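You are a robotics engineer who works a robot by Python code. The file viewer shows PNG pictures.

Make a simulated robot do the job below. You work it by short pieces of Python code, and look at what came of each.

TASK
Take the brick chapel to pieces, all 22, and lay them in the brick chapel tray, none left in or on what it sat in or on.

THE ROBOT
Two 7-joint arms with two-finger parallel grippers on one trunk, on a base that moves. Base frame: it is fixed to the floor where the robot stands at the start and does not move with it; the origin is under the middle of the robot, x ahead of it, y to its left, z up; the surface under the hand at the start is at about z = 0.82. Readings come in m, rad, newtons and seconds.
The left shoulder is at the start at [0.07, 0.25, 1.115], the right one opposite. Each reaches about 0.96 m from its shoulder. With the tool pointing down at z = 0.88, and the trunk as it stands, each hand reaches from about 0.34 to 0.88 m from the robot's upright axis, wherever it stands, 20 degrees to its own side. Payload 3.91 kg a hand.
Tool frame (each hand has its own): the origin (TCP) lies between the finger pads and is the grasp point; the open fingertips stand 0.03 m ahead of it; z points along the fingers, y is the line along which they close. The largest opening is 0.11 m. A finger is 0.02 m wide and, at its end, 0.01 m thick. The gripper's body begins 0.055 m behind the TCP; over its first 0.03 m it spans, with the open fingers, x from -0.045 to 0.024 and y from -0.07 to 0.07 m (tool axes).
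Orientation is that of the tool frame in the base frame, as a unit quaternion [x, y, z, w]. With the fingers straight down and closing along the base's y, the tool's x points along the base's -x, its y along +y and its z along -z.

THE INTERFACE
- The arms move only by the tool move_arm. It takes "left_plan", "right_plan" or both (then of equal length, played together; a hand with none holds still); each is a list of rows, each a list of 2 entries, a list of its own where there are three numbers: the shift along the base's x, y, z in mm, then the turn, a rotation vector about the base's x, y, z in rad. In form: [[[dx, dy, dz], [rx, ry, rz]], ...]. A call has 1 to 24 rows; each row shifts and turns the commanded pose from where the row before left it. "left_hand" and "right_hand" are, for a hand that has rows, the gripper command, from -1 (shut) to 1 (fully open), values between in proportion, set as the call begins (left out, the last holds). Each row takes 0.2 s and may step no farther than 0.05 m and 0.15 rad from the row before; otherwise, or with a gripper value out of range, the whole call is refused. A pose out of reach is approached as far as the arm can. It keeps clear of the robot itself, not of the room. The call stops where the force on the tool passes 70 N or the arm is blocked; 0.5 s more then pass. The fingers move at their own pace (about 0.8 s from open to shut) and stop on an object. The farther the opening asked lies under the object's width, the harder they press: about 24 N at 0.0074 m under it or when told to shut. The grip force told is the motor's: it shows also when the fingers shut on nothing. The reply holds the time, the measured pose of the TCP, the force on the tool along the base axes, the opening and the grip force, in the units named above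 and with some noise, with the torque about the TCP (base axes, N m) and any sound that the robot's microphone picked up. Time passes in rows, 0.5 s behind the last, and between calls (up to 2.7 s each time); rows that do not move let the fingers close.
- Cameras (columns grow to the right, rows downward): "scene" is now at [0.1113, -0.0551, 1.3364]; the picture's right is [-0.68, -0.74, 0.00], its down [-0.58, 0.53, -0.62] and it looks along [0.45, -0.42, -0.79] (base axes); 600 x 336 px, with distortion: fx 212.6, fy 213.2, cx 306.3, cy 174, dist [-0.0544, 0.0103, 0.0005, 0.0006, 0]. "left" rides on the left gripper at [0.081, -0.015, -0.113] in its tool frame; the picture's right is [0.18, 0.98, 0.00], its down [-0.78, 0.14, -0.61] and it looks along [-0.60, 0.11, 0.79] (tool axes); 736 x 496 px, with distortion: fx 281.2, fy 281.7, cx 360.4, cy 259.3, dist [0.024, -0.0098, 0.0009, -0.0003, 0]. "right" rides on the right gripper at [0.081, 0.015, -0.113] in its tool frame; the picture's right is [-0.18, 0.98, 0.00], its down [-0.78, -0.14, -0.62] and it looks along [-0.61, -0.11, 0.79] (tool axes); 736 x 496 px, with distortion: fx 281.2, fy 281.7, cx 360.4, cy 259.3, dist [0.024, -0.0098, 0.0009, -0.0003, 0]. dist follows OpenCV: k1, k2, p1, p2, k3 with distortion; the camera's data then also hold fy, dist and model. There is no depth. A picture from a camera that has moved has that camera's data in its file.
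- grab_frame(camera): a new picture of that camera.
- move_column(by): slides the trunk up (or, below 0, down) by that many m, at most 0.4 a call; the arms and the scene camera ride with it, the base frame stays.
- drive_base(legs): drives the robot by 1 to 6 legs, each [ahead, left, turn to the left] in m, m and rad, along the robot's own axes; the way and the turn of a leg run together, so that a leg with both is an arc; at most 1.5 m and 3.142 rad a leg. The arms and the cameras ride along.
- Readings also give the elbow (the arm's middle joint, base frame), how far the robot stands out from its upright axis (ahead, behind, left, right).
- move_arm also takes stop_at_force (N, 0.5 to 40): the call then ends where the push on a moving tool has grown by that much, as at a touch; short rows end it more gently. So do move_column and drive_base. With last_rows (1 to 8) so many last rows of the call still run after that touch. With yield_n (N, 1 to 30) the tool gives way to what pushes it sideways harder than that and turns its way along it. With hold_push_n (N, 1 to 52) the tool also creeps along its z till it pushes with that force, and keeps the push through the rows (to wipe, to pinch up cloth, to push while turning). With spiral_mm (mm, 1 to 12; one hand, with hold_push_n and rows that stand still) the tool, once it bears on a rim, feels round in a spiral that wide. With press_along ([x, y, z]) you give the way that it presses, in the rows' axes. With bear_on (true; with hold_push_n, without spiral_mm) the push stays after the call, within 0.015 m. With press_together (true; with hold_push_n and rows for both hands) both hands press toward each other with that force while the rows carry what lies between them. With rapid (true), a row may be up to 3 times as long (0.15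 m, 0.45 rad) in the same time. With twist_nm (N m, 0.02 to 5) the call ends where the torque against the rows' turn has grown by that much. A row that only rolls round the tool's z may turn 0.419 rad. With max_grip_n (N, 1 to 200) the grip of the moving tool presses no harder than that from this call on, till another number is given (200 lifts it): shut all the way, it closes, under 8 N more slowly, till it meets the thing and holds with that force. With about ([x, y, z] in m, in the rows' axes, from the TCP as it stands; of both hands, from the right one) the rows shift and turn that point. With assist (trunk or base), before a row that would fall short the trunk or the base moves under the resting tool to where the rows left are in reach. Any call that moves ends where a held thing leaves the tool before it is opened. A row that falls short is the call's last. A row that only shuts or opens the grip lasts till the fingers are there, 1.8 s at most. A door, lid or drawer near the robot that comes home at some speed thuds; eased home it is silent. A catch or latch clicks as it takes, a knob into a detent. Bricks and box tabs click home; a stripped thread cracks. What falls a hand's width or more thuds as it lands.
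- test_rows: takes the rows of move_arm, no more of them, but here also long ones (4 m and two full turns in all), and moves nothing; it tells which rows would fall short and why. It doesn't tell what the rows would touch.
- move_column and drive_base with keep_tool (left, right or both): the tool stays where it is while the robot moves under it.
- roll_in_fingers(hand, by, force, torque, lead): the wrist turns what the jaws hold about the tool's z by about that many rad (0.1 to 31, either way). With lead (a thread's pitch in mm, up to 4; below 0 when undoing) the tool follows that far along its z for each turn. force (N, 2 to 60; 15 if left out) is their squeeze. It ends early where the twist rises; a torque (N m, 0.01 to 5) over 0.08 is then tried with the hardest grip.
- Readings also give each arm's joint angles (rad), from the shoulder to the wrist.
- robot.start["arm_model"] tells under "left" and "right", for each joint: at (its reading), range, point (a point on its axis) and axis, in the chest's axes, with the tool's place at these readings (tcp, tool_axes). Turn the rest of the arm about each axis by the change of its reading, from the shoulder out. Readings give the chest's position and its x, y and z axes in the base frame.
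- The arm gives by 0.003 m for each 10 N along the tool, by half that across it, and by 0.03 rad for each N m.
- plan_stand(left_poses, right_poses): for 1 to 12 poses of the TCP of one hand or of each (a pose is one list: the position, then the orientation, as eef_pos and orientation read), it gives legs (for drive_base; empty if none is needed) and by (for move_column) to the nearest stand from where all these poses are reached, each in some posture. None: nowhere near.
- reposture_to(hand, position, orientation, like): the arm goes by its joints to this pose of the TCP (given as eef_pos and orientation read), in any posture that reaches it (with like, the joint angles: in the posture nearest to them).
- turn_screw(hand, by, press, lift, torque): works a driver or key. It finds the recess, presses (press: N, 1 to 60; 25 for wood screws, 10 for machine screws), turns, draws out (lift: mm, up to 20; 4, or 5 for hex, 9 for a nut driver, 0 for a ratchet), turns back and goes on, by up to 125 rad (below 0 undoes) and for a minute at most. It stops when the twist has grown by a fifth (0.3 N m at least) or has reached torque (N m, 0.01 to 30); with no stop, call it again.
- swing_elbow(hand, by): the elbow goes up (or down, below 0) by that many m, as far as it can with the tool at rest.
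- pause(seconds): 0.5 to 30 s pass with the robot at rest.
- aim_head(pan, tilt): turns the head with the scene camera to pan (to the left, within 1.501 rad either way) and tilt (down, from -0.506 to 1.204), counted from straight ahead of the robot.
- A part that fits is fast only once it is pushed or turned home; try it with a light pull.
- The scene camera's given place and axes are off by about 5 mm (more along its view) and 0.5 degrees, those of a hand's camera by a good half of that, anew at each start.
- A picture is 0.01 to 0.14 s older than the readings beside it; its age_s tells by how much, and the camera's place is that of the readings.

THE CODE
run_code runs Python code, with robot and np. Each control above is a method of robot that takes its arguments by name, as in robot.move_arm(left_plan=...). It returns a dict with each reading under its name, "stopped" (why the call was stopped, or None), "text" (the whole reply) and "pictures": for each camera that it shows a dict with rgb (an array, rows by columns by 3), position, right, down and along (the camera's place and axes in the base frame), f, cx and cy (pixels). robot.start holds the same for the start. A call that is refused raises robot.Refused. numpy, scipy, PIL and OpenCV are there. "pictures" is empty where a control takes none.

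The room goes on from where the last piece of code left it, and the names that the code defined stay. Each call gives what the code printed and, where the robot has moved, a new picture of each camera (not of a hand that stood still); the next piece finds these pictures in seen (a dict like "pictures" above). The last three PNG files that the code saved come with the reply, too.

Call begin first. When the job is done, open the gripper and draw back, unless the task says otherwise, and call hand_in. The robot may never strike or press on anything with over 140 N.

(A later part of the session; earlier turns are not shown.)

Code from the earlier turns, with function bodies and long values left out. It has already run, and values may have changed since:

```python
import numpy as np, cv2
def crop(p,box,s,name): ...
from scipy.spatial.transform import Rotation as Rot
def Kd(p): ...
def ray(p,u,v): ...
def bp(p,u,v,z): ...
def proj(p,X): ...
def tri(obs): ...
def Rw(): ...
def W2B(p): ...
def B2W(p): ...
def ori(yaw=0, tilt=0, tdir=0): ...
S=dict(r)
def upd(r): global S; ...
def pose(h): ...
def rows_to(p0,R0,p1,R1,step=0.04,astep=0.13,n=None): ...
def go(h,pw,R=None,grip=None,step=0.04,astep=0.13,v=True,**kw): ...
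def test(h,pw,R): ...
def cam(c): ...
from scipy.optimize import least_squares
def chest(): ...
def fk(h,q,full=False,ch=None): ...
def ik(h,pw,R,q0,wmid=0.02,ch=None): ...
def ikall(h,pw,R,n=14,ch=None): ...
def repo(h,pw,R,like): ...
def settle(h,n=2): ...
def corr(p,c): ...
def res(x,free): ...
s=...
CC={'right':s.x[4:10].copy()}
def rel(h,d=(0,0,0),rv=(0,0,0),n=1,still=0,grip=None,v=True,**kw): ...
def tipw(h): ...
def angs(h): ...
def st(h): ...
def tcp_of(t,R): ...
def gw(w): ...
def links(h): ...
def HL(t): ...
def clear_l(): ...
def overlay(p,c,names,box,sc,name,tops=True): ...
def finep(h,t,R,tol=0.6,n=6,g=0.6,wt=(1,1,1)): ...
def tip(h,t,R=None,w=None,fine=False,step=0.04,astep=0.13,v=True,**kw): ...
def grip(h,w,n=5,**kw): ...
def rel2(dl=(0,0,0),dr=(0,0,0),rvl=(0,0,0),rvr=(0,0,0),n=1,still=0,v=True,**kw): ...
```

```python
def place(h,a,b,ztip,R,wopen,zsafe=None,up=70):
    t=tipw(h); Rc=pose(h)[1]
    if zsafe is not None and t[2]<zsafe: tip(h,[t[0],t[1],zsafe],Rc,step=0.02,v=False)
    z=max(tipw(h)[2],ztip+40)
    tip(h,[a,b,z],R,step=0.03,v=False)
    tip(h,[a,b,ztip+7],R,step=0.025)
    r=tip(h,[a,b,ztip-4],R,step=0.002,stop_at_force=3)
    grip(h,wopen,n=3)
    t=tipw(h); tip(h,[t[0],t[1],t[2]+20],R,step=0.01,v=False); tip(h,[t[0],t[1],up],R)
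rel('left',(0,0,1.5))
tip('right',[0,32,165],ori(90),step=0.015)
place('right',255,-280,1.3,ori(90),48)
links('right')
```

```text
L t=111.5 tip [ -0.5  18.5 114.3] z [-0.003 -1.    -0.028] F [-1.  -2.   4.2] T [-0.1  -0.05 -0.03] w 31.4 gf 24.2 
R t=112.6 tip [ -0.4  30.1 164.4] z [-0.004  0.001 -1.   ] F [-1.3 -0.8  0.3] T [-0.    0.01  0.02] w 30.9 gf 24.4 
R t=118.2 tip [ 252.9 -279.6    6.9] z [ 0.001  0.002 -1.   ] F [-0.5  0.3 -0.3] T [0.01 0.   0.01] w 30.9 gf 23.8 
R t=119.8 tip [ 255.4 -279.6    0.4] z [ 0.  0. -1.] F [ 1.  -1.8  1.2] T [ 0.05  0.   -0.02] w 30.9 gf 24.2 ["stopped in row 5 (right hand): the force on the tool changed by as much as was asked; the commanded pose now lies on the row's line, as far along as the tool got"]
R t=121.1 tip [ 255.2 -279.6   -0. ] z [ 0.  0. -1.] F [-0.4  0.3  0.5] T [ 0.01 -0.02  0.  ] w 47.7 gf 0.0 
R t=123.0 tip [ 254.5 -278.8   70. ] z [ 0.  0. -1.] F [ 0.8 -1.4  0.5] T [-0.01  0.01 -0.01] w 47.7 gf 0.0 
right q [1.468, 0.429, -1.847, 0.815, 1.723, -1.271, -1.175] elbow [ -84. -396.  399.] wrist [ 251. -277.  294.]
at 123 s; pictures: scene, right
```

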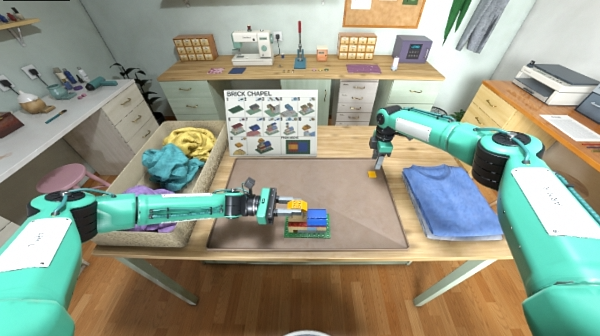

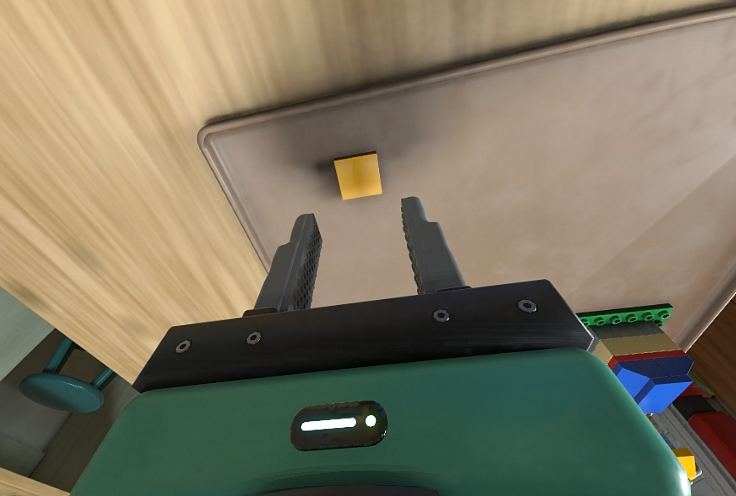

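```python
def res2(x): return np.r_[res(x,False),(x[2]-0.8254)/0.0002]
s=least_squares(res2,s.x,x_scale=0.001); print(s.x); CC['right']=s.x[4:10].copy()
def lopen(w):
    # unload, then open
    grip('left',w,n=3,v=False)
def lhold(t,R,w):
    tip('left',t,R,fine=True,step=0.01)
    grip('left',w+6,n=2,v=False); grip('left',0,n=4)
def popped(): return 'heard' in S['text']
def pull(nmax=14,dr=1.2,dl=0.5,fmax=30,rise=4.0):
    z0=tipw('right')[2]; tot=0
    for i in range(nmax):
        rel2((0,0,-dl),(0,0,dr),still=1,v=False); tot+=dl; st('right')
        if popped() or tipw('right')[2]>z0+rise or S['right_contact_force'][2]<-fmax: break
    st('left'); return tot
lopen(48)
lhold([0,19,96],HL(88),32); clear_l()
tip('right',[200,-220,170],ori(90),v=False)
tip('right',[0,19,170],ori(90),w=44)
tip('right',[0,19,135],ori(90),fine=True,step=0.02)
VR=cam('right'); overlay(VR,'right',['plate','bT','yL','rL'],(220,0,520,300),4,'a.png')
```

```text
[ 0.4611 -0.3543  0.8254 -0.2233 -0.0012 -0.0013 -0.0023 -0.0096  0.0101 -0.0002  1.      1.    ]
L t=124.9 tip [ 0.  19.4 96.4] z [-0.002 -0.999 -0.037] F [-0.1 -0.1  0.1] T [ 0.04  0.02 -0.03] w 48.6 gf 0.0 
L t=126.8 tip [-0.1 19.5 96.5] z [-0.004 -0.999 -0.037] F [-1.1  0.8 -0.3] T [-0.02 -0.02 -0.02] w 31.6 gf 24.4 
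  left elbow [-186.  495.  304.] wrist [ -3. 241. 106.] forearm at b=410 [-125.  410.  238.] q [1.143, 0.703, -1.864, 1.571, 0.265, 0.74, -2.391]
R t=130.8 tip [  1.9  18.6 169.7] z [-0.006 -0.001 -1.   ] F [-0.3 -0.5 -0.4] T [-0.03 -0.01  0.01] w 43.8 gf 0.0 
R t=134.9 tip [ -0.4  19.3 136. ] z [-0.001 -0.007 -1.   ] F [-0.3 -0.3  0.5] T [-0.02 -0.   -0.03] w 43.8 gf 0.0
at 135 s; pictures: scene, right, left, a.png
```

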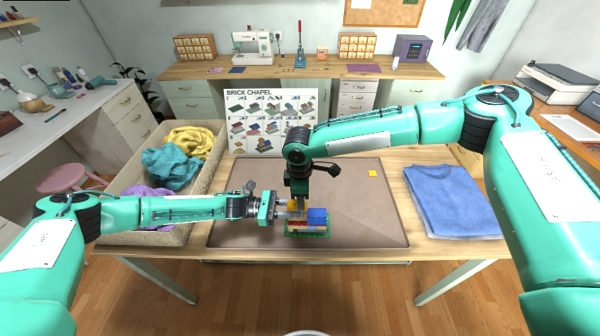

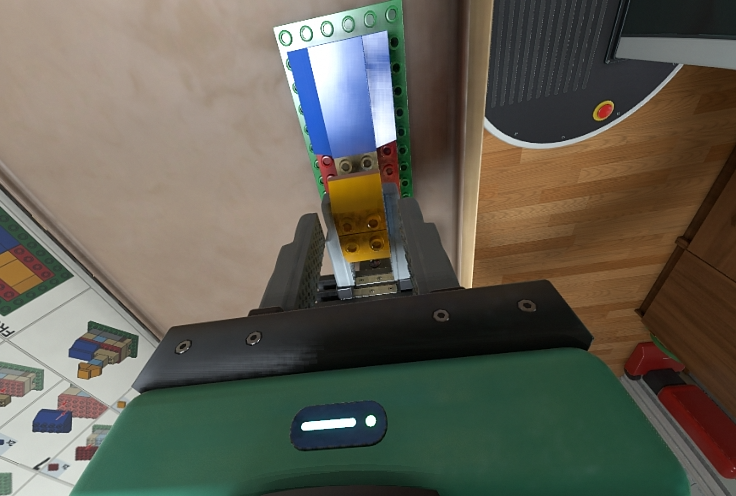

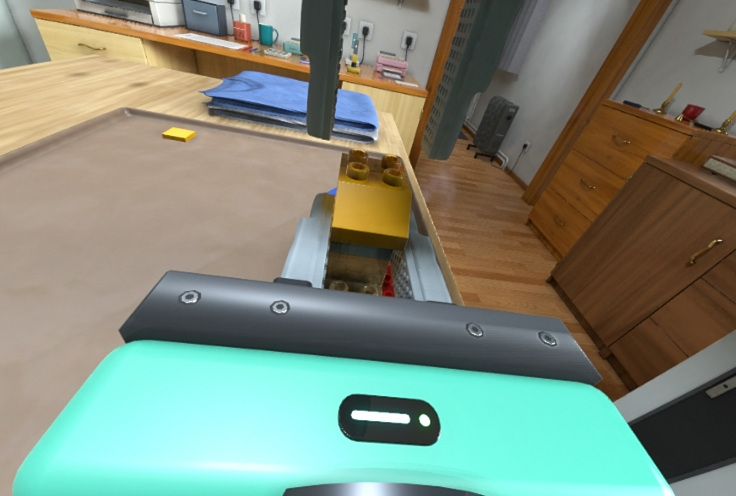

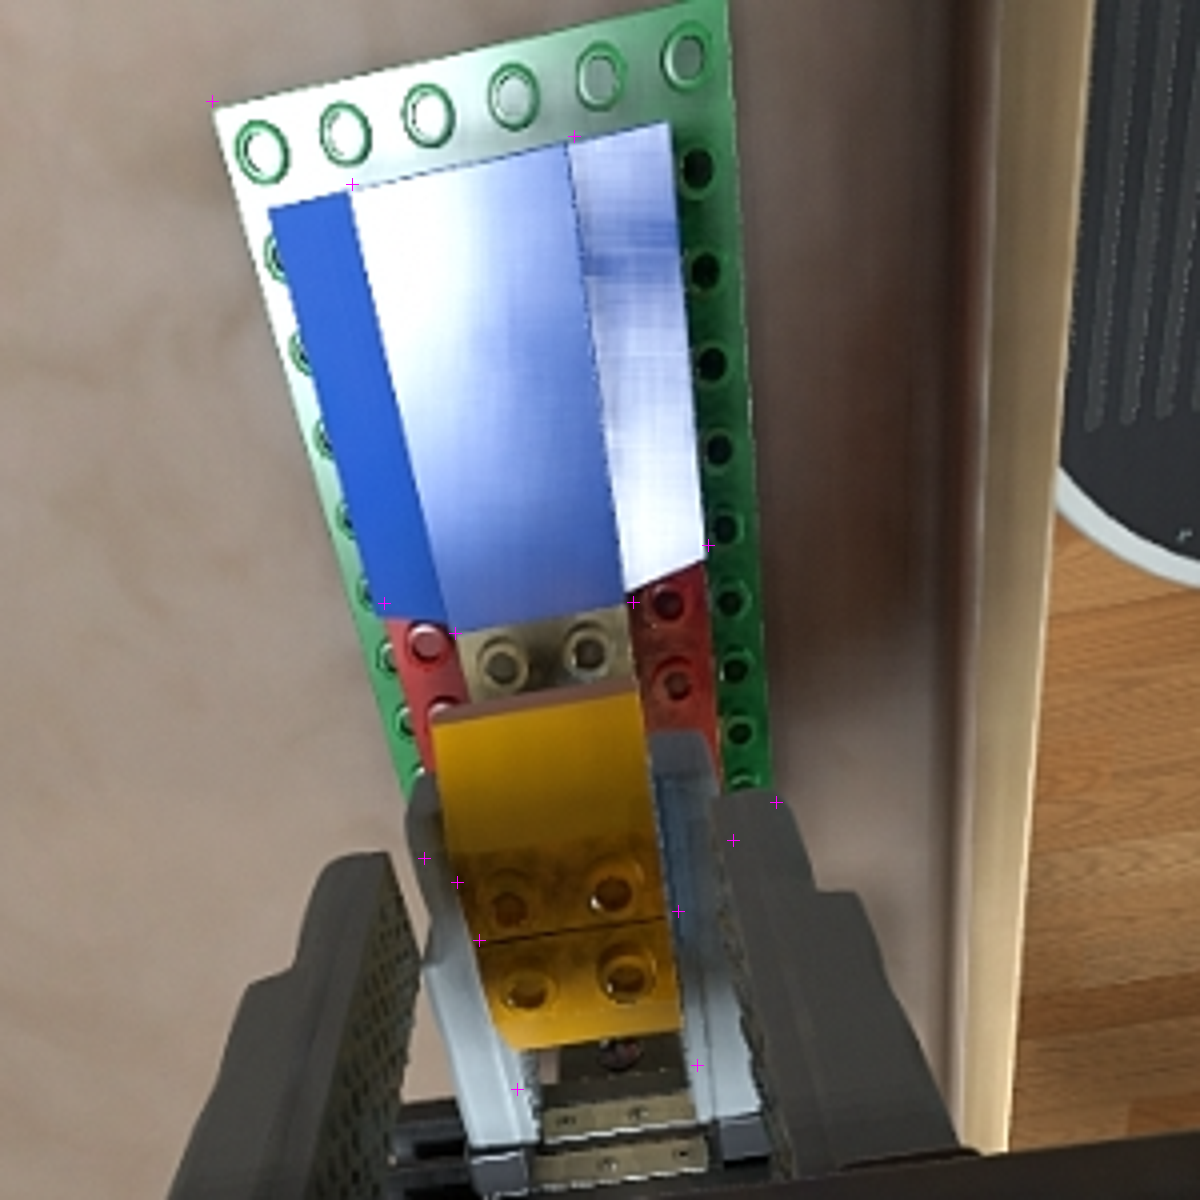

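```python
tip('right',[0,19,112],ori(90),fine=True,step=0.01)
grip('right',0,n=4)
tot=pull()
rel2((0,0,tot),(0,-1,10),n=2)
tip('right',[0,16,150],ori(90),step=0.015)
crop(cam('left'),(220,20,520,320),3,'a.png')
```

```text
R t=139.0 tip [ -1.7  17.7 110.9] z [ 0.003  0.    -1.   ] F [ 0.5  0.5 -0.4] T [0.02 0.03 0.01] w 43.8 gf 0.0 
R t=140.2 tip [ -1.4  17.4 111. ] z [ 0.003  0.    -1.   ] F [ 0.6 -0.2  0.6] T [ 0.04 -0.02 -0.01] w 30.8 gf 24.0 
R t=140.7 tip [ -0.2  17.4 110.9] z [ 0.002 -0.001 -1.   ] F [ 0.6  0.4 -2.1] T [-0.01  0.02  0.03] w 30.8 gf 23.7 
R t=141.5 tip [ -0.1  18.2 112.8] z [ 0.003 -0.002 -1.   ] F [ 1.   0.1 -4.1] T [-0.06 -0.02  0.01] w 30.8 gf 24.2 ['heard: pop']
L t=141.5 tip [ 0.8 20.3 96.3] z [-0.004 -0.999 -0.035] F [-0.7  0.1  2.8] T [-0.02  0.02 -0.03] w 31.6 gf 24.2 ['heard: pop']
R t=142.4 tip [ -0.5  16.6 124.9] z [ 0.003  0.    -1.   ] F [-0.7  0.9 -1.1] T [-0.    0.02  0.  ] w 30.8 gf 23.6 
L t=142.4 tip [ 0.7 20.1 96.3] z [-0.003 -0.999 -0.034] F [-0.5 -0.8  0.7] T [-0.02 -0.02  0.  ] w 31.6 gf 23.7 
R t=143.2 tip [  1.   16.9 150.6] z [-0.006  0.002 -1.   ] F [ 0.4  0.1 -0.7] T [0.02 0.02 0.02] w 30.8 gf 23.8
at 143 s; pictures: scene, right, a.png
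```

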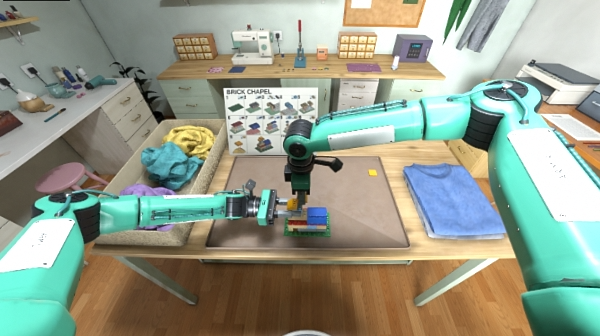

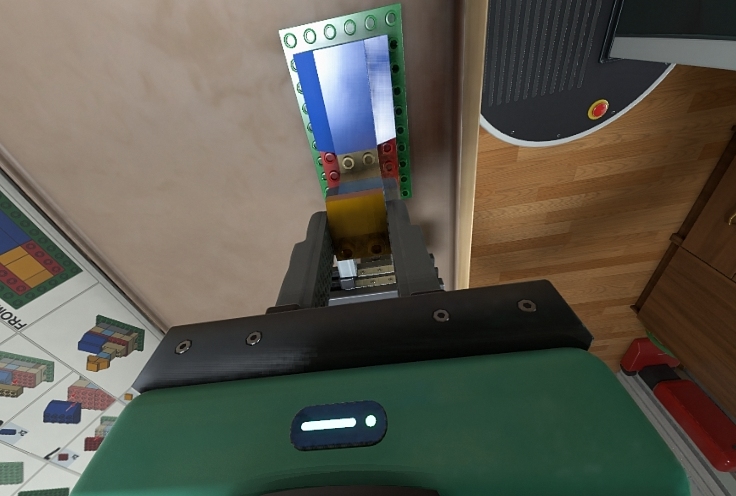

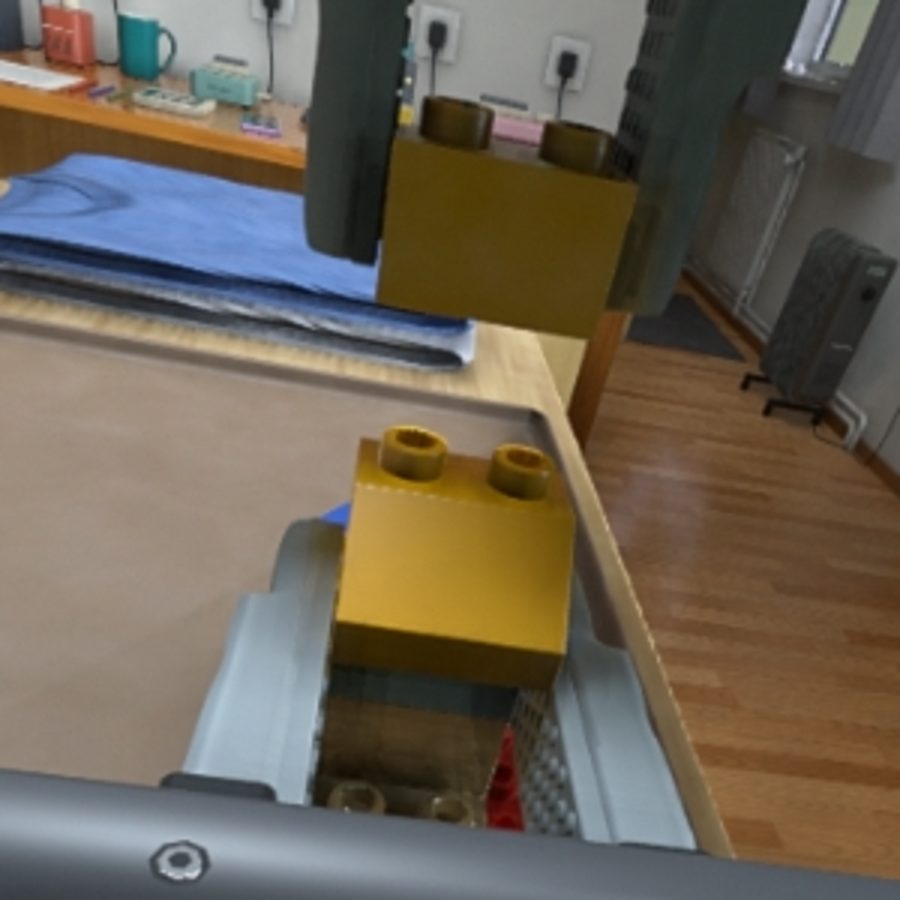

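```python
CMD={h:pose(h) for h in ['left','right']}
def sync(h): CMD[h]=pose(h)
def mv(learn=0.0,**kw):
    r=upd(robot.move_arm(**kw))
    for h in ['left','right']:
        if h+'_plan' not in kw: continue
        if r['stopped'] or 'out of reach' in r['text'] or any(k in kw for k in ('hold_push_n','yield_n')): sync(h); continue
        p,R=CMD[h]
        ab=R.inv().apply(kw['about']) if 'about' in kw else np.zeros(3)
        for d,rv in kw[h+'_plan']:
            c=p+R.apply(ab)+np.array(d)/1000; R=Rot.from_rotvec(rv)*R; p=c-R.apply(ab)
        if learn and np.linalg.norm(S[h+'_contact_force'])<2.5:
            pm,Rm=pose(h); p=p+learn*(pm-p); R=Rot.from_rotvec(learn*(Rm*R.inv()).as_rotvec())*R
        CMD[h]=(p,R)
    return r
def cmdtip(h):
    p,R=CMD[h]; return B2W(p+R.apply([0,0,0.03]))*1000
def tip(h,t,R=None,w=None,fine=False,step=0.04,astep=0.13,v=True,learn=0.25,tol=0.7,**kw):
    R=CMD[h][1] if R is None else R
    p1=W2B(tcp_of(t,R)/1000)
    rows=rows_to(*CMD[h],p1,R,step,astep)
    while rows:
        a={h+'_plan':rows[:24]}; rows=rows[24:]
        if w is not None: a[h+'_hand']=gw(w)
        r=mv(learn=0 if (rows or 'stop_at_force' in kw) else learn,**a,**kw)
        if r['stopped'] or 'out of reach' in r['text']: break
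    if fine and not r['stopped']:
        for i in range(6):
            e=np.linalg.norm(tipw(h)-t)
            if e<tol or e>8 or np.linalg.norm(S[h+'_contact_force'])>3.5: break
            r=mv(learn=0.35,**{h+'_plan':rows_to(*CMD[h],p1,R)+[[[0,0,0],[0,0,0]]]*2})
    if v: st(h)
    e=np.linalg.norm(tipw(h)-t)
    if (e>6 or r['stopped']) and 'stop_at_force' not in kw: raise RuntimeError('off by %.1f: %s'%(e,S['text'][-600:]))
    return r
def rel(h,d=(0,0,0),rv=(0,0,0),n=1,still=0,grip=None,v=True,**kw):
    d=Rw().apply(np.array(d,float)); rv=Rw().apply(np.array(rv,float))
    a={h+'_plan':[[list(d/n),list(rv/n)]]*n+[[[0,0,0],[0,0,0]]]*still}
    if grip is not None: a[h+'_hand']=grip
    r=mv(**a,**kw)
    if v: st(h)
    return r
def rel2(dl=(0,0,0),dr=(0,0,0),rvl=(0,0,0),rvr=(0,0,0),n=1,still=0,v=True,**kw):
    f=lambda d,rv:[[list(Rw().apply(np.array(d,float))/n),list(Rw().apply(np.array(rv,float))/n)]]*n+[[[0,0,0],[0,0,0]]]*still
    r=mv(left_plan=f(dl,rvl),right_plan=f(dr,rvr),**kw)
    if v: st('right'); st('left')
    return r
place('right',255,-220,2,ori(90),48)
tip('right',[200,-150,170],ori(90),v=False)
tip('right',[0,42,170],ori(90),w=44)
tip('right',[0,42,135],ori(90),fine=True,step=0.02)
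tip('right',[0,42,112],ori(90),fine=True,step=0.01)
grip('right',0,n=4)
tot=pull()
rel2((0,0,tot),(0,0,10),n=2)
tip('right',[0,40,150],ori(90),step=0.015)
crop(cam('left'),(220,20,520,320),3,'a.png')
```

```text
R t=148.7 tip [ 253.9 -219.     8.2] z [ 0.006 -0.005 -1.   ] F [-0.5  0.7 -0.1] T [-0.02 -0.03  0.02] w 30.8 gf 24.2 
R t=150.3 tip [ 253.6 -219.9    1.9] z [ 0.003 -0.002 -1.   ] F [-0.4 -0.5  0.3] T [-0.    0.02 -0.01] w 30.8 gf 23.8 ["stopped in row 6 (right hand): the force on the tool changed by as much as was asked; the commanded pose now lies on the row's line, as far along as the tool got"]
R t=151.3 tip [ 254.2 -219.3    2.3] z [ 0.003 -0.002 -1.   ] F [-0.4  0.  -0.1] T [-0.02 -0.   -0.04] w 47.7 gf 0.0 
R t=153.3 tip [ 255.3 -220.    70.8] z [ 0.003 -0.002 -1.   ] F [-0.5  0.7  0. ] T [-0.03  0.    0.02] w 47.7 gf 0.1 
R t=156.6 tip [  0.8  44.8 171.4] z [-0.003  0.002 -1.   ] F [ 0.3  0.5 -0.1] T [ 0.04 -0.   -0.01] w 43.8 gf 0.0 
R t=162.3 tip [  0.4  42.3 135.3] z [ 0.006  0.001 -1.   ] F [ 0.6 -0.4  0.8] T [ 0.03 -0.    0.  ] w 43.8 gf 0.0 
R t=167.5 tip [ -0.7  41.5 111.7] z [-0.001 -0.002 -1.   ] F [-0.   0.2 -0.3] T [-0.03 -0.01 -0.01] w 43.8 gf 0.1 
R t=168.7 tip [ -0.6  41.7 111.5] z [ 0.003 -0.005 -1.   ] F [ 1.9 -0.4  0. ] T [-0.04 -0.08  0.02] w 30.6 gf 23.6 
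R t=169.2 tip [ -0.7  41.5 111.6] z [ 0.003 -0.005 -1.   ] F [ 3.9 -0.4 -1.9] T [ 0.02 -0.08 -0.04] w 30.6 gf 23.9 
R t=169.8 tip [  0.3  41.3 112.2] z [ 0.005 -0.004 -1.   ] F [ 4.7  0.7 -4.5] T [-0.   -0.11 -0.01] w 30.6 gf 24.1 
R t=170.5 tip [ -0.1  42.4 113.8] z [ 0.001 -0.006 -1.   ] F [ 3.6 -0.3 -4.3] T [ 0.04 -0.09 -0.02] w 30.6 gf 23.8 ['heard: pop']
L t=170.5 tip [ 0.3 20.1 95.4] z [-0.006 -0.999 -0.035] F [-3.2  0.8  5.4] T [ 0.03 -0.01 -0.02] w 31.6 gf 23.6 ['heard: pop']
R t=171.3 tip [ -0.3  42.6 125.5] z [ 0.002 -0.004 -1.   ] F [-0.6  0.5  0. ] T [-0.    0.01 -0.02] w 30.6 gf 23.9 
L t=171.3 tip [ 0.5 20.1 95.5] z [-0.002 -0.999 -0.035] F [-0.7 -0.1  1.7] T [ 0.05 -0.02 -0.03] w 31.6 gf 23.6 
R t=172.2 tip [  0.7  39.6 149.5] z [ 0.002 -0.004 -1.   ] F [ 0.1 -0.1 -0.1] T [-0.01  0.02  0.01] w 30.6 gf 23.9
at 172 s; pictures: scene, right, a.png
```

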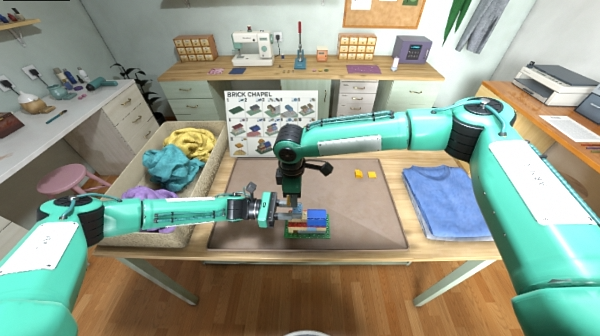

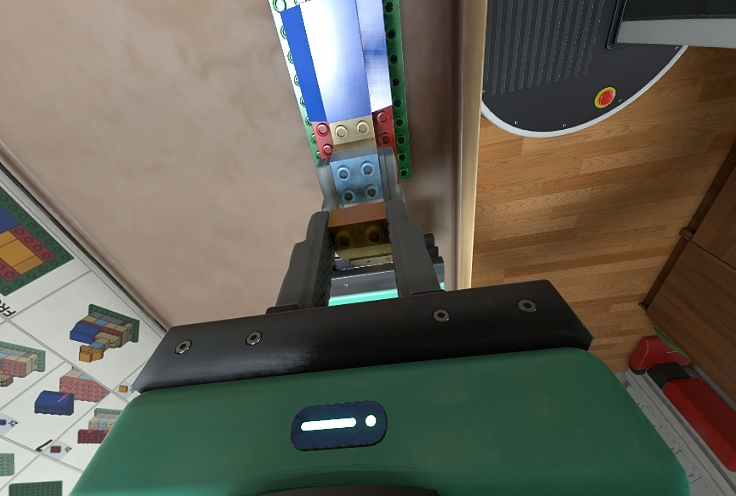

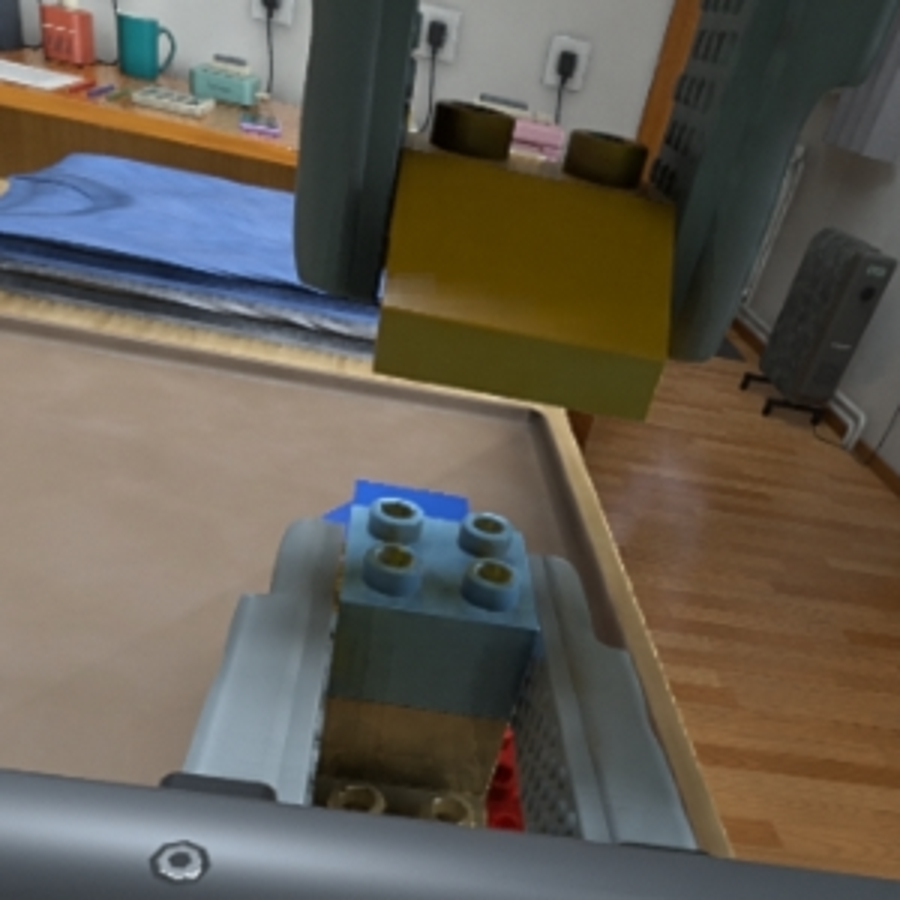

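```python
place('right',255,-160,2.5,ori(90),48)
lopen(48); sync('left')
lhold([0,19,76.5],HL(87),32); clear_l()
tip('right',[200,-120,150],ori(90),v=False)
tip('right',[0,32,150],ori(90),w=44)
tip('right',[0,32,118],ori(90),fine=True,step=0.02,tol=1.2)
tip('right',[0,32,93.5],ori(90),fine=True,step=0.01,tol=1.0)
grip('right',0,n=4)
tot=pull()
rel2((0,0,tot),(0,0,10),n=2)
tip('right',[0,32,130],ori(90),step=0.015)
crop(cam('left'),(220,20,520,320),3,'a.png')
```

```text
R t=177.2 tip [ 255.5 -160.8   10.5] z [ 0.005  0.003 -1.   ] F [ 0.  -0.2  0. ] T [ 0.03 -0.01 -0.02] w 30.6 gf 23.4 
R t=178.9 tip [ 255.7 -159.6    4. ] z [ 0.004  0.005 -1.   ] F [-0.7  1.   0.8] T [ 0.03  0.03 -0.02] w 30.6 gf 24.5 ["stopped in row 6 (right hand): the force on the tool changed by as much as was asked; the commanded pose now lies on the row's line, as far along as the tool got"]
R t=179.9 tip [ 256.7 -159.2    2.8] z [ 0.004  0.005 -1.   ] F [ 0.6  0.1 -0.2] T [-0.03  0.    0.05] w 47.9 gf 0.0 
R t=181.6 tip [ 253.9 -159.1   68.1] z [-0.002 -0.003 -1.   ] F [ 1.   0.3 -0.2] T [0.03 0.01 0.01] w 47.9 gf 0.1 
L t=187.1 tip [-0.3 19.1 75.9] z [ 0.002 -0.999 -0.052] F [-0.2  0.4 -0.5] T [ 0.   -0.02  0.01] w 48.7 gf 0.1 
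L t=189.1 tip [-0.1 19.4 76.1] z [-0.002 -0.999 -0.051] F [0.4 0.5 0.7] T [-0.03  0.03  0.  ] w 31.3 gf 23.7 
  left elbow [-186.  489.  292.] wrist [ -1. 240.  89.] forearm at b=410 [-127.  410.  227.] q [1.094, 0.684, -1.84, 1.525, 0.229, 0.745, -2.391]
R t=192.7 tip [  0.7  34.4 148.1] z [-0.002 -0.006 -1.   ] F [ 0.1  0.  -0.5] T [0.   0.03 0.02] w 44.1 gf 0.1 
R t=197.8 tip [  0.2  33.3 116.1] z [ 0.004  0.005 -1.   ] F [0.4 0.2 0.2] T [0.01 0.01 0.03] w 44.1 gf 0.0 
R t=199.8 tip [ 0.4 31.4 93.8] z [ 0.002 -0.001 -1.   ] F [-0.4 -0.3 -0.6] T [ 0.   -0.02  0.02] w 44.1 gf 0.2 
R t=201.0 tip [ 0.5 31.2 93.8] z [ 0.  0. -1.] F [-0.3  0.9  0.2] T [0.01 0.01 0.01] w 30.9 gf 24.1 
R t=201.5 tip [ 0.5 31.1 93.8] z [ 0.  0. -1.] F [ 0.2  0.6 -0.6] T [ 0.   -0.06  0.  ] w 30.9 gf 24.8 
R t=202.0 tip [ 0.5 31.6 95. ] z [ 0.    -0.003 -1.   ] F [ 0.2  0.3 -3.8] T [-0.03 -0.05  0.  ] w 30.9 gf 24.4 
R t=202.5 tip [ 0.7 31.4 95.3] z [-0.001 -0.007 -1.   ] F [ 0.1 -2.  -6.9] T [-0.1  -0.05  0.01] w 30.9 gf 24.4 
R t=203.1 tip [-0.1 31.7 96.4] z [ 0.001 -0.006 -1.   ] F [ 0.7  0.1 -8.3] T [-0.1  -0.01 -0.01] w 30.9 gf 23.8 ['heard: pop']
L t=203.1 tip [ 0.3 19.7 77.3] z [-0.001 -0.999 -0.047] F [0.2 1.3 7.7] T [-0.07 -0.01 -0.02] w 31.3 gf 23.4 ['heard: pop']
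R t=204.3 tip [ -0.9  32.7 109.5] z [-0.001 -0.002 -1.   ] F [-0.3  0.  -0.1] T [ 0.01  0.   -0.02] w 30.9 gf 24.1 
L t=204.3 tip [ 0.1 19.4 76.8] z [ 0.004 -0.999 -0.049] F [1.9 0.1 0.3] T [-0.02 -0.01  0.06] w 31.3 gf 24.0 
R t=205.1 tip [ -0.7  31.6 131.3] z [-0.001 -0.002 -1.   ] F [ 0.4  1.  -1. ] T [0.02 0.01 0.03] w 30.9 gf 23.9
at 205 s; pictures: scene, right, left, a.png
```

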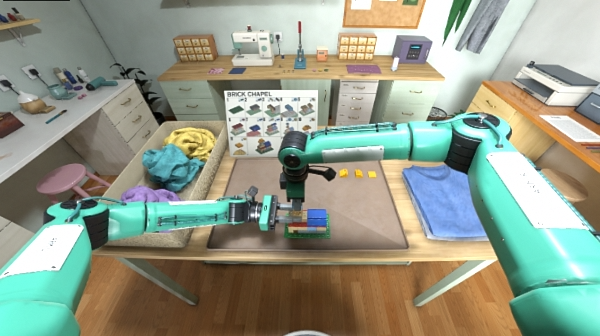

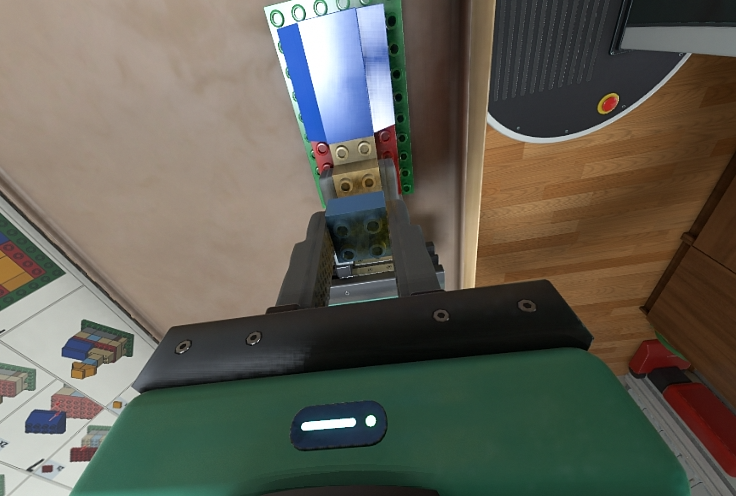

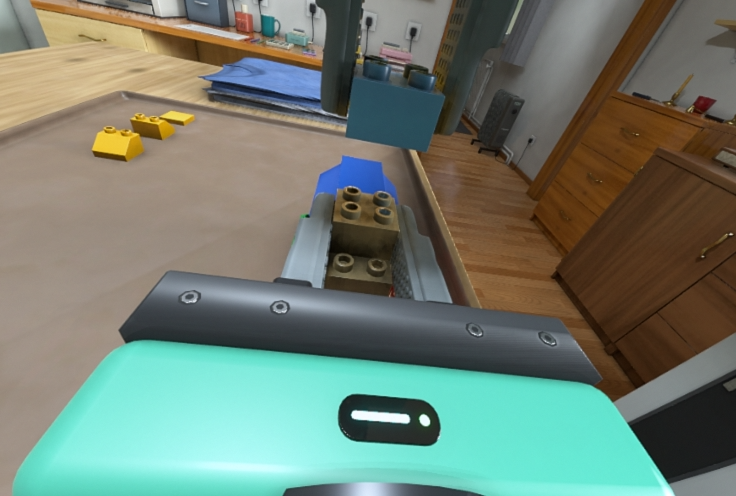

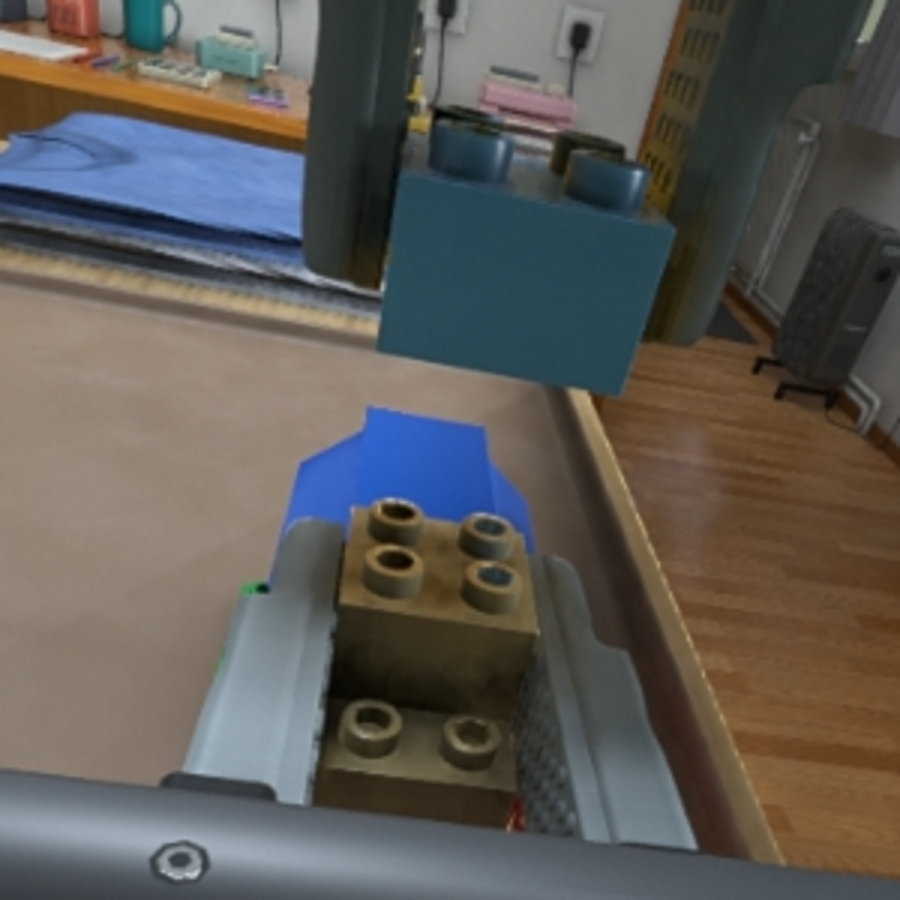

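```python
place('right',255,-100,4,ori(90),48)
lopen(84); rel('left',n=2,v=False); sync('left')
tip('left',[0,14,60],HL(70),step=0.01,astep=0.06); clear_l()
tip('left',[0,14,32],HL(70),step=0.004,stop_at_force=4)
tip('left',[0,14,32],HL(70),fine=True); clear_l()
tip('right',[200,-80,130],ori(90),v=False)
tip('right',[0,32,130],ori(90),w=44)
VR=cam('right'); overlay(VR,'right',['plate','bT','t5','rL'],(220,0,520,300),4,'a.png')
crop(cam('scene'),(200,140,380,260),6,'b.png')
```

```text
R t=210.1 tip [ 256.1 -100.2   10.9] z [-0.001 -0.002 -1.   ] F [ 0.9 -0.4  0.4] T [-0.03  0.    0.02] w 30.9 gf 23.7 
R t=211.9 tip [255.7 -99.    5. ] z [-0.001 -0.002 -1.   ] F [-0.3 -0.7  1.2] T [ 0.02 -0.03 -0.01] w 30.9 gf 23.6 ["stopped in row 6 (right hand): the force on the tool changed by as much as was asked; the commanded pose now lies on the row's line, as far along as the tool got"]
R t=213.1 tip [ 254.9 -100.2    3.8] z [-0.002 -0.003 -1.   ] F [ 0.9  0.3 -0.5] T [0.01 0.01 0.  ] w 47.9 gf 0.0 
R t=214.9 tip [ 254.  -100.1   68.5] z [-0.001 -0.002 -1.   ] F [ 0.2 -0.6 -0.3] T [0.01 0.   0.03] w 47.9 gf 0.0 
L t=218.2 tip [-0.1 14.1 58.5] z [ 0.001 -0.938 -0.346] F [-0.2 -0.   0.3] T [0. 0. 0.] w 84.0 gf 0.0 
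  left elbow [-158.  486.  346.] wrist [ -2. 223. 136.] forearm at b=410 [-114.  410.  286.] q [1.307, 0.665, -2.028, 1.642, 0.098, 0.48, -2.189]
L t=220.0 tip [-1.2 13.5 30.6] z [-0.001 -0.939 -0.343] F [0.1 0.2 0. ] T [ 0.04 -0.02 -0.01] w 84.0 gf 0.1 
L t=224.5 tip [-0.4 13.6 32.2] z [ 0.003 -0.939 -0.344] F [0.1 0.5 0.4] T [ 0.02  0.02 -0.01] w 84.0 gf 0.1 
  left elbow [-159.  477.  328.] wrist [ -3. 222. 108.] forearm at b=410 [-118.  410.  270.] q [1.255, 0.639, -2.025, 1.581, 0.117, 0.503, -2.244]
R t=227.9 tip [ -0.1  31.8 129.2] z [ 0.  0. -1.] F [ 0.8  0.2 -0.3] T [ 0.03 -0.   -0.03] w 44.0 gf 0.1
at 228 s; pictures: scene, right, left, a.png, b.png
```

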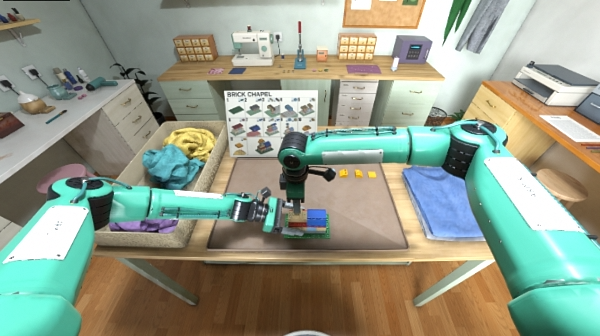

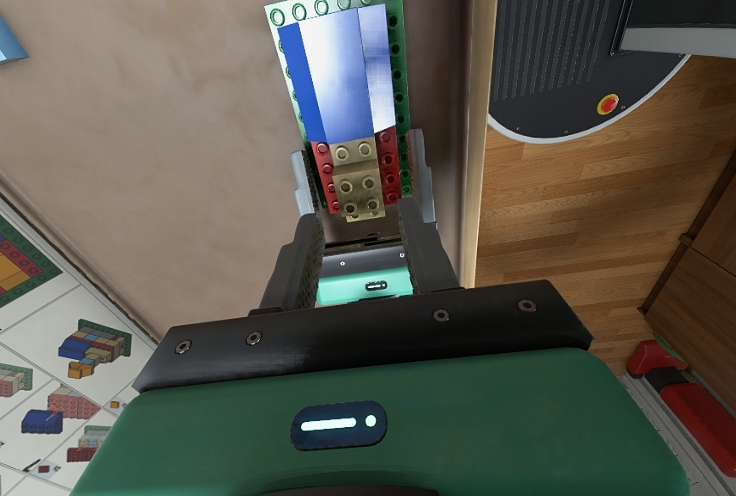

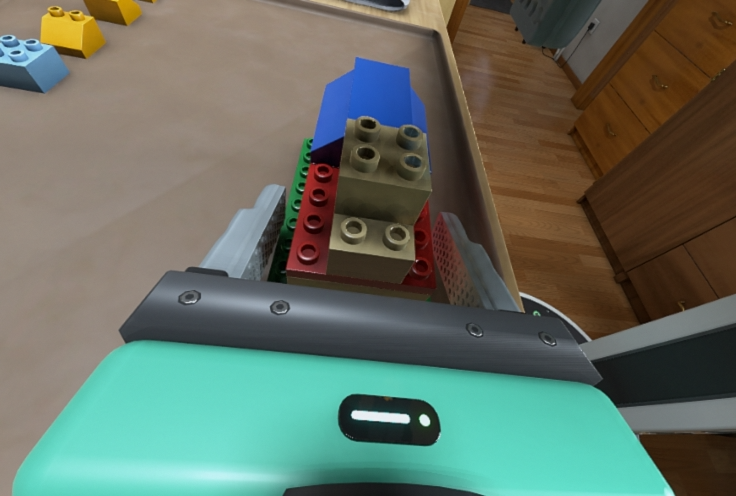

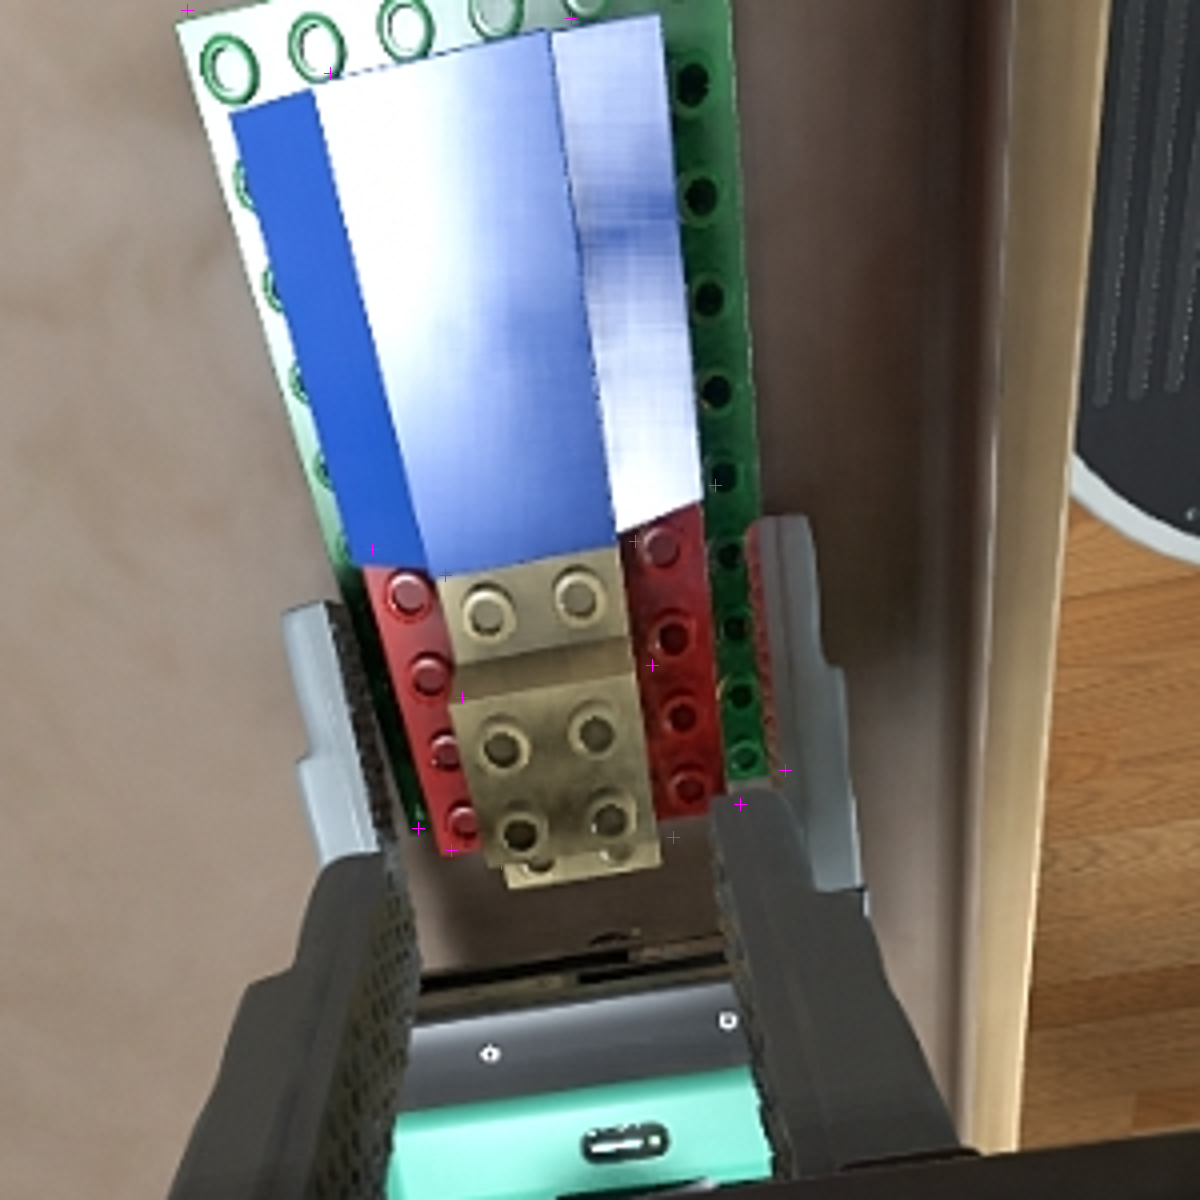

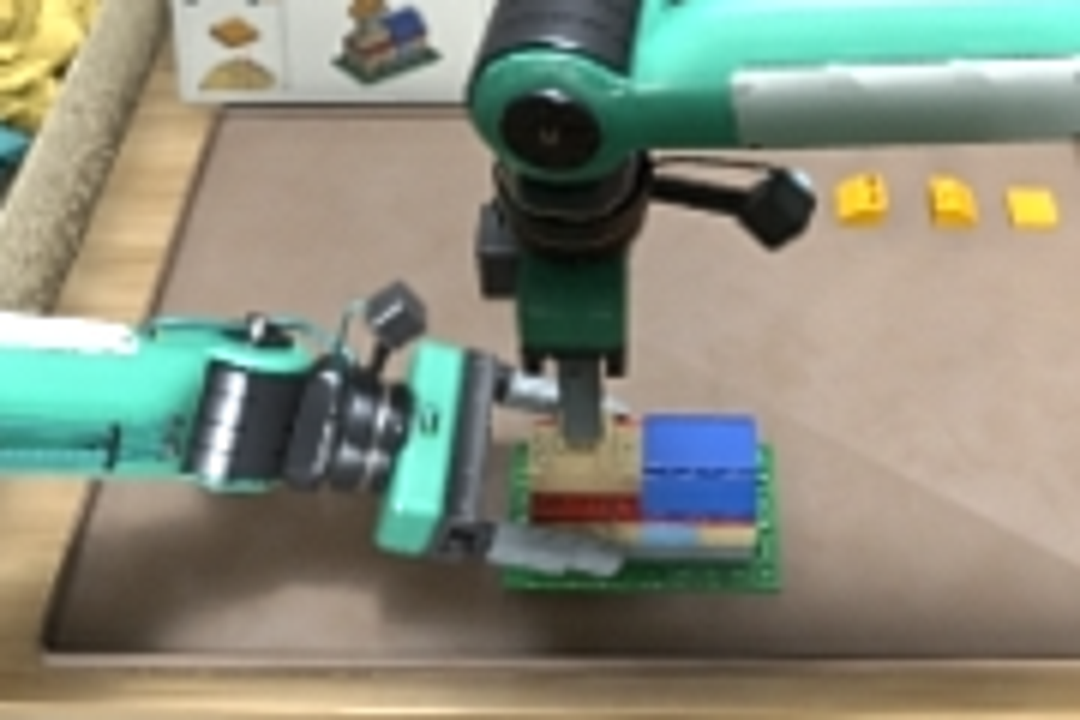

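```python
grip('left',70,n=2,v=False); grip('left',0,n=4)
test('right',tcp_of([0,32,46],ori(90))+[0,0,825.2]*np.array([0,0,0]),ori(90))
tip('right',[0,33,100],ori(90),step=0.02)
tip('right',[0,33,75],ori(90),fine=True,step=0.01,tol=1.0)
VR=cam('right'); overlay(VR,'right',['plate','bT','t5','rL'],(220,0,520,300),4,'b.png')
grip('right',0,n=4)
tot=pull()
rel2((0,0,tot),(0,0,10),n=2)
tip('right',[0,32,110],ori(90),step=0.015)
crop(cam('left'),(220,0,520,300),3,'a.png')
```

```text
L t=229.9 tip [ 0.6 13.8 32.5] z [-0.003 -0.94  -0.34 ] F [1.3 0.1 0.8] T [ 0.18 -0.05 -0.1 ] w 63.5 gf 24.0 
every row is in reach
R t=230.7 tip [-0.5 32.3 99.7] z [-0.002  0.001 -1.   ] F [0.1 0.7 0.4] T [ 0.02  0.01 -0.03] w 44.0 gf 0.0 
R t=231.7 tip [-0.  33.  75.8] z [-0.002  0.001 -1.   ] F [-1.  -0.4  0.2] T [-0.03  0.02 -0.02] w 44.0 gf 0.1 
R t=232.9 tip [-0.1 32.5 75.8] z [ 0.007 -0.001 -1.   ] F [-0.7  0.1  0.8] T [ 0.03 -0.01  0.02] w 30.6 gf 23.8 
R t=233.4 tip [-0.2 32.4 75.8] z [ 0.004 -0.001 -1.   ] F [ 0.3  1.2 -0.7] T [ 0.09 -0.03  0.  ] w 30.6 gf 24.4 
R t=233.9 tip [ 0.1 32.4 76. ] z [ 0.004 -0.001 -1.   ] F [ 0.8  1.5 -3.8] T [ 0.03 -0.08  0.03] w 30.6 gf 24.1 
R t=234.4 tip [ 0.6 31.5 75.7] z [ 0.006 -0.002 -1.   ] F [ 0.7  0.3 -6.8] T [-0.02 -0.01  0.02] w 30.6 gf 24.1 
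R t=234.9 tip [ 0.9 32.6 78.1] z [ 0.004 -0.001 -1.   ] F [ 2.1  1.7 -9. ] T [-0.   -0.08  0.03] w 30.6 gf 24.0 ['heard: pop']
L t=234.9 tip [ 0.8 12.9 32. ] z [-0.003 -0.941 -0.339] F [-1.5 -1.8  6.9] T [ 0.07 -0.   -0.05] w 63.5 gf 24.6 ['heard: pop']
R t=235.8 tip [ 0.5 32.7 89.4] z [ 0.007 -0.001 -1.   ] F [-0.4 -0.3  0.3] T [ 0.   -0.01  0.  ] w 30.6 gf 23.9 
L t=235.8 tip [ 1.8 13.2 32.3] z [-0.003 -0.94  -0.34 ] F [ 0.1 -1.1  3.2] T [-0.2   0.13 -0.1 ] w 63.5 gf 23.9 
R t=237.1 tip [  0.2  30.2 110.5] z [ 0.006 -0.002 -1.   ] F [ 0.2  0.4 -0.5] T [ 0.03 -0.01  0.02] w 30.6 gf 23.9
at 237 s; pictures: scene, right, left, b.png, a.png
```

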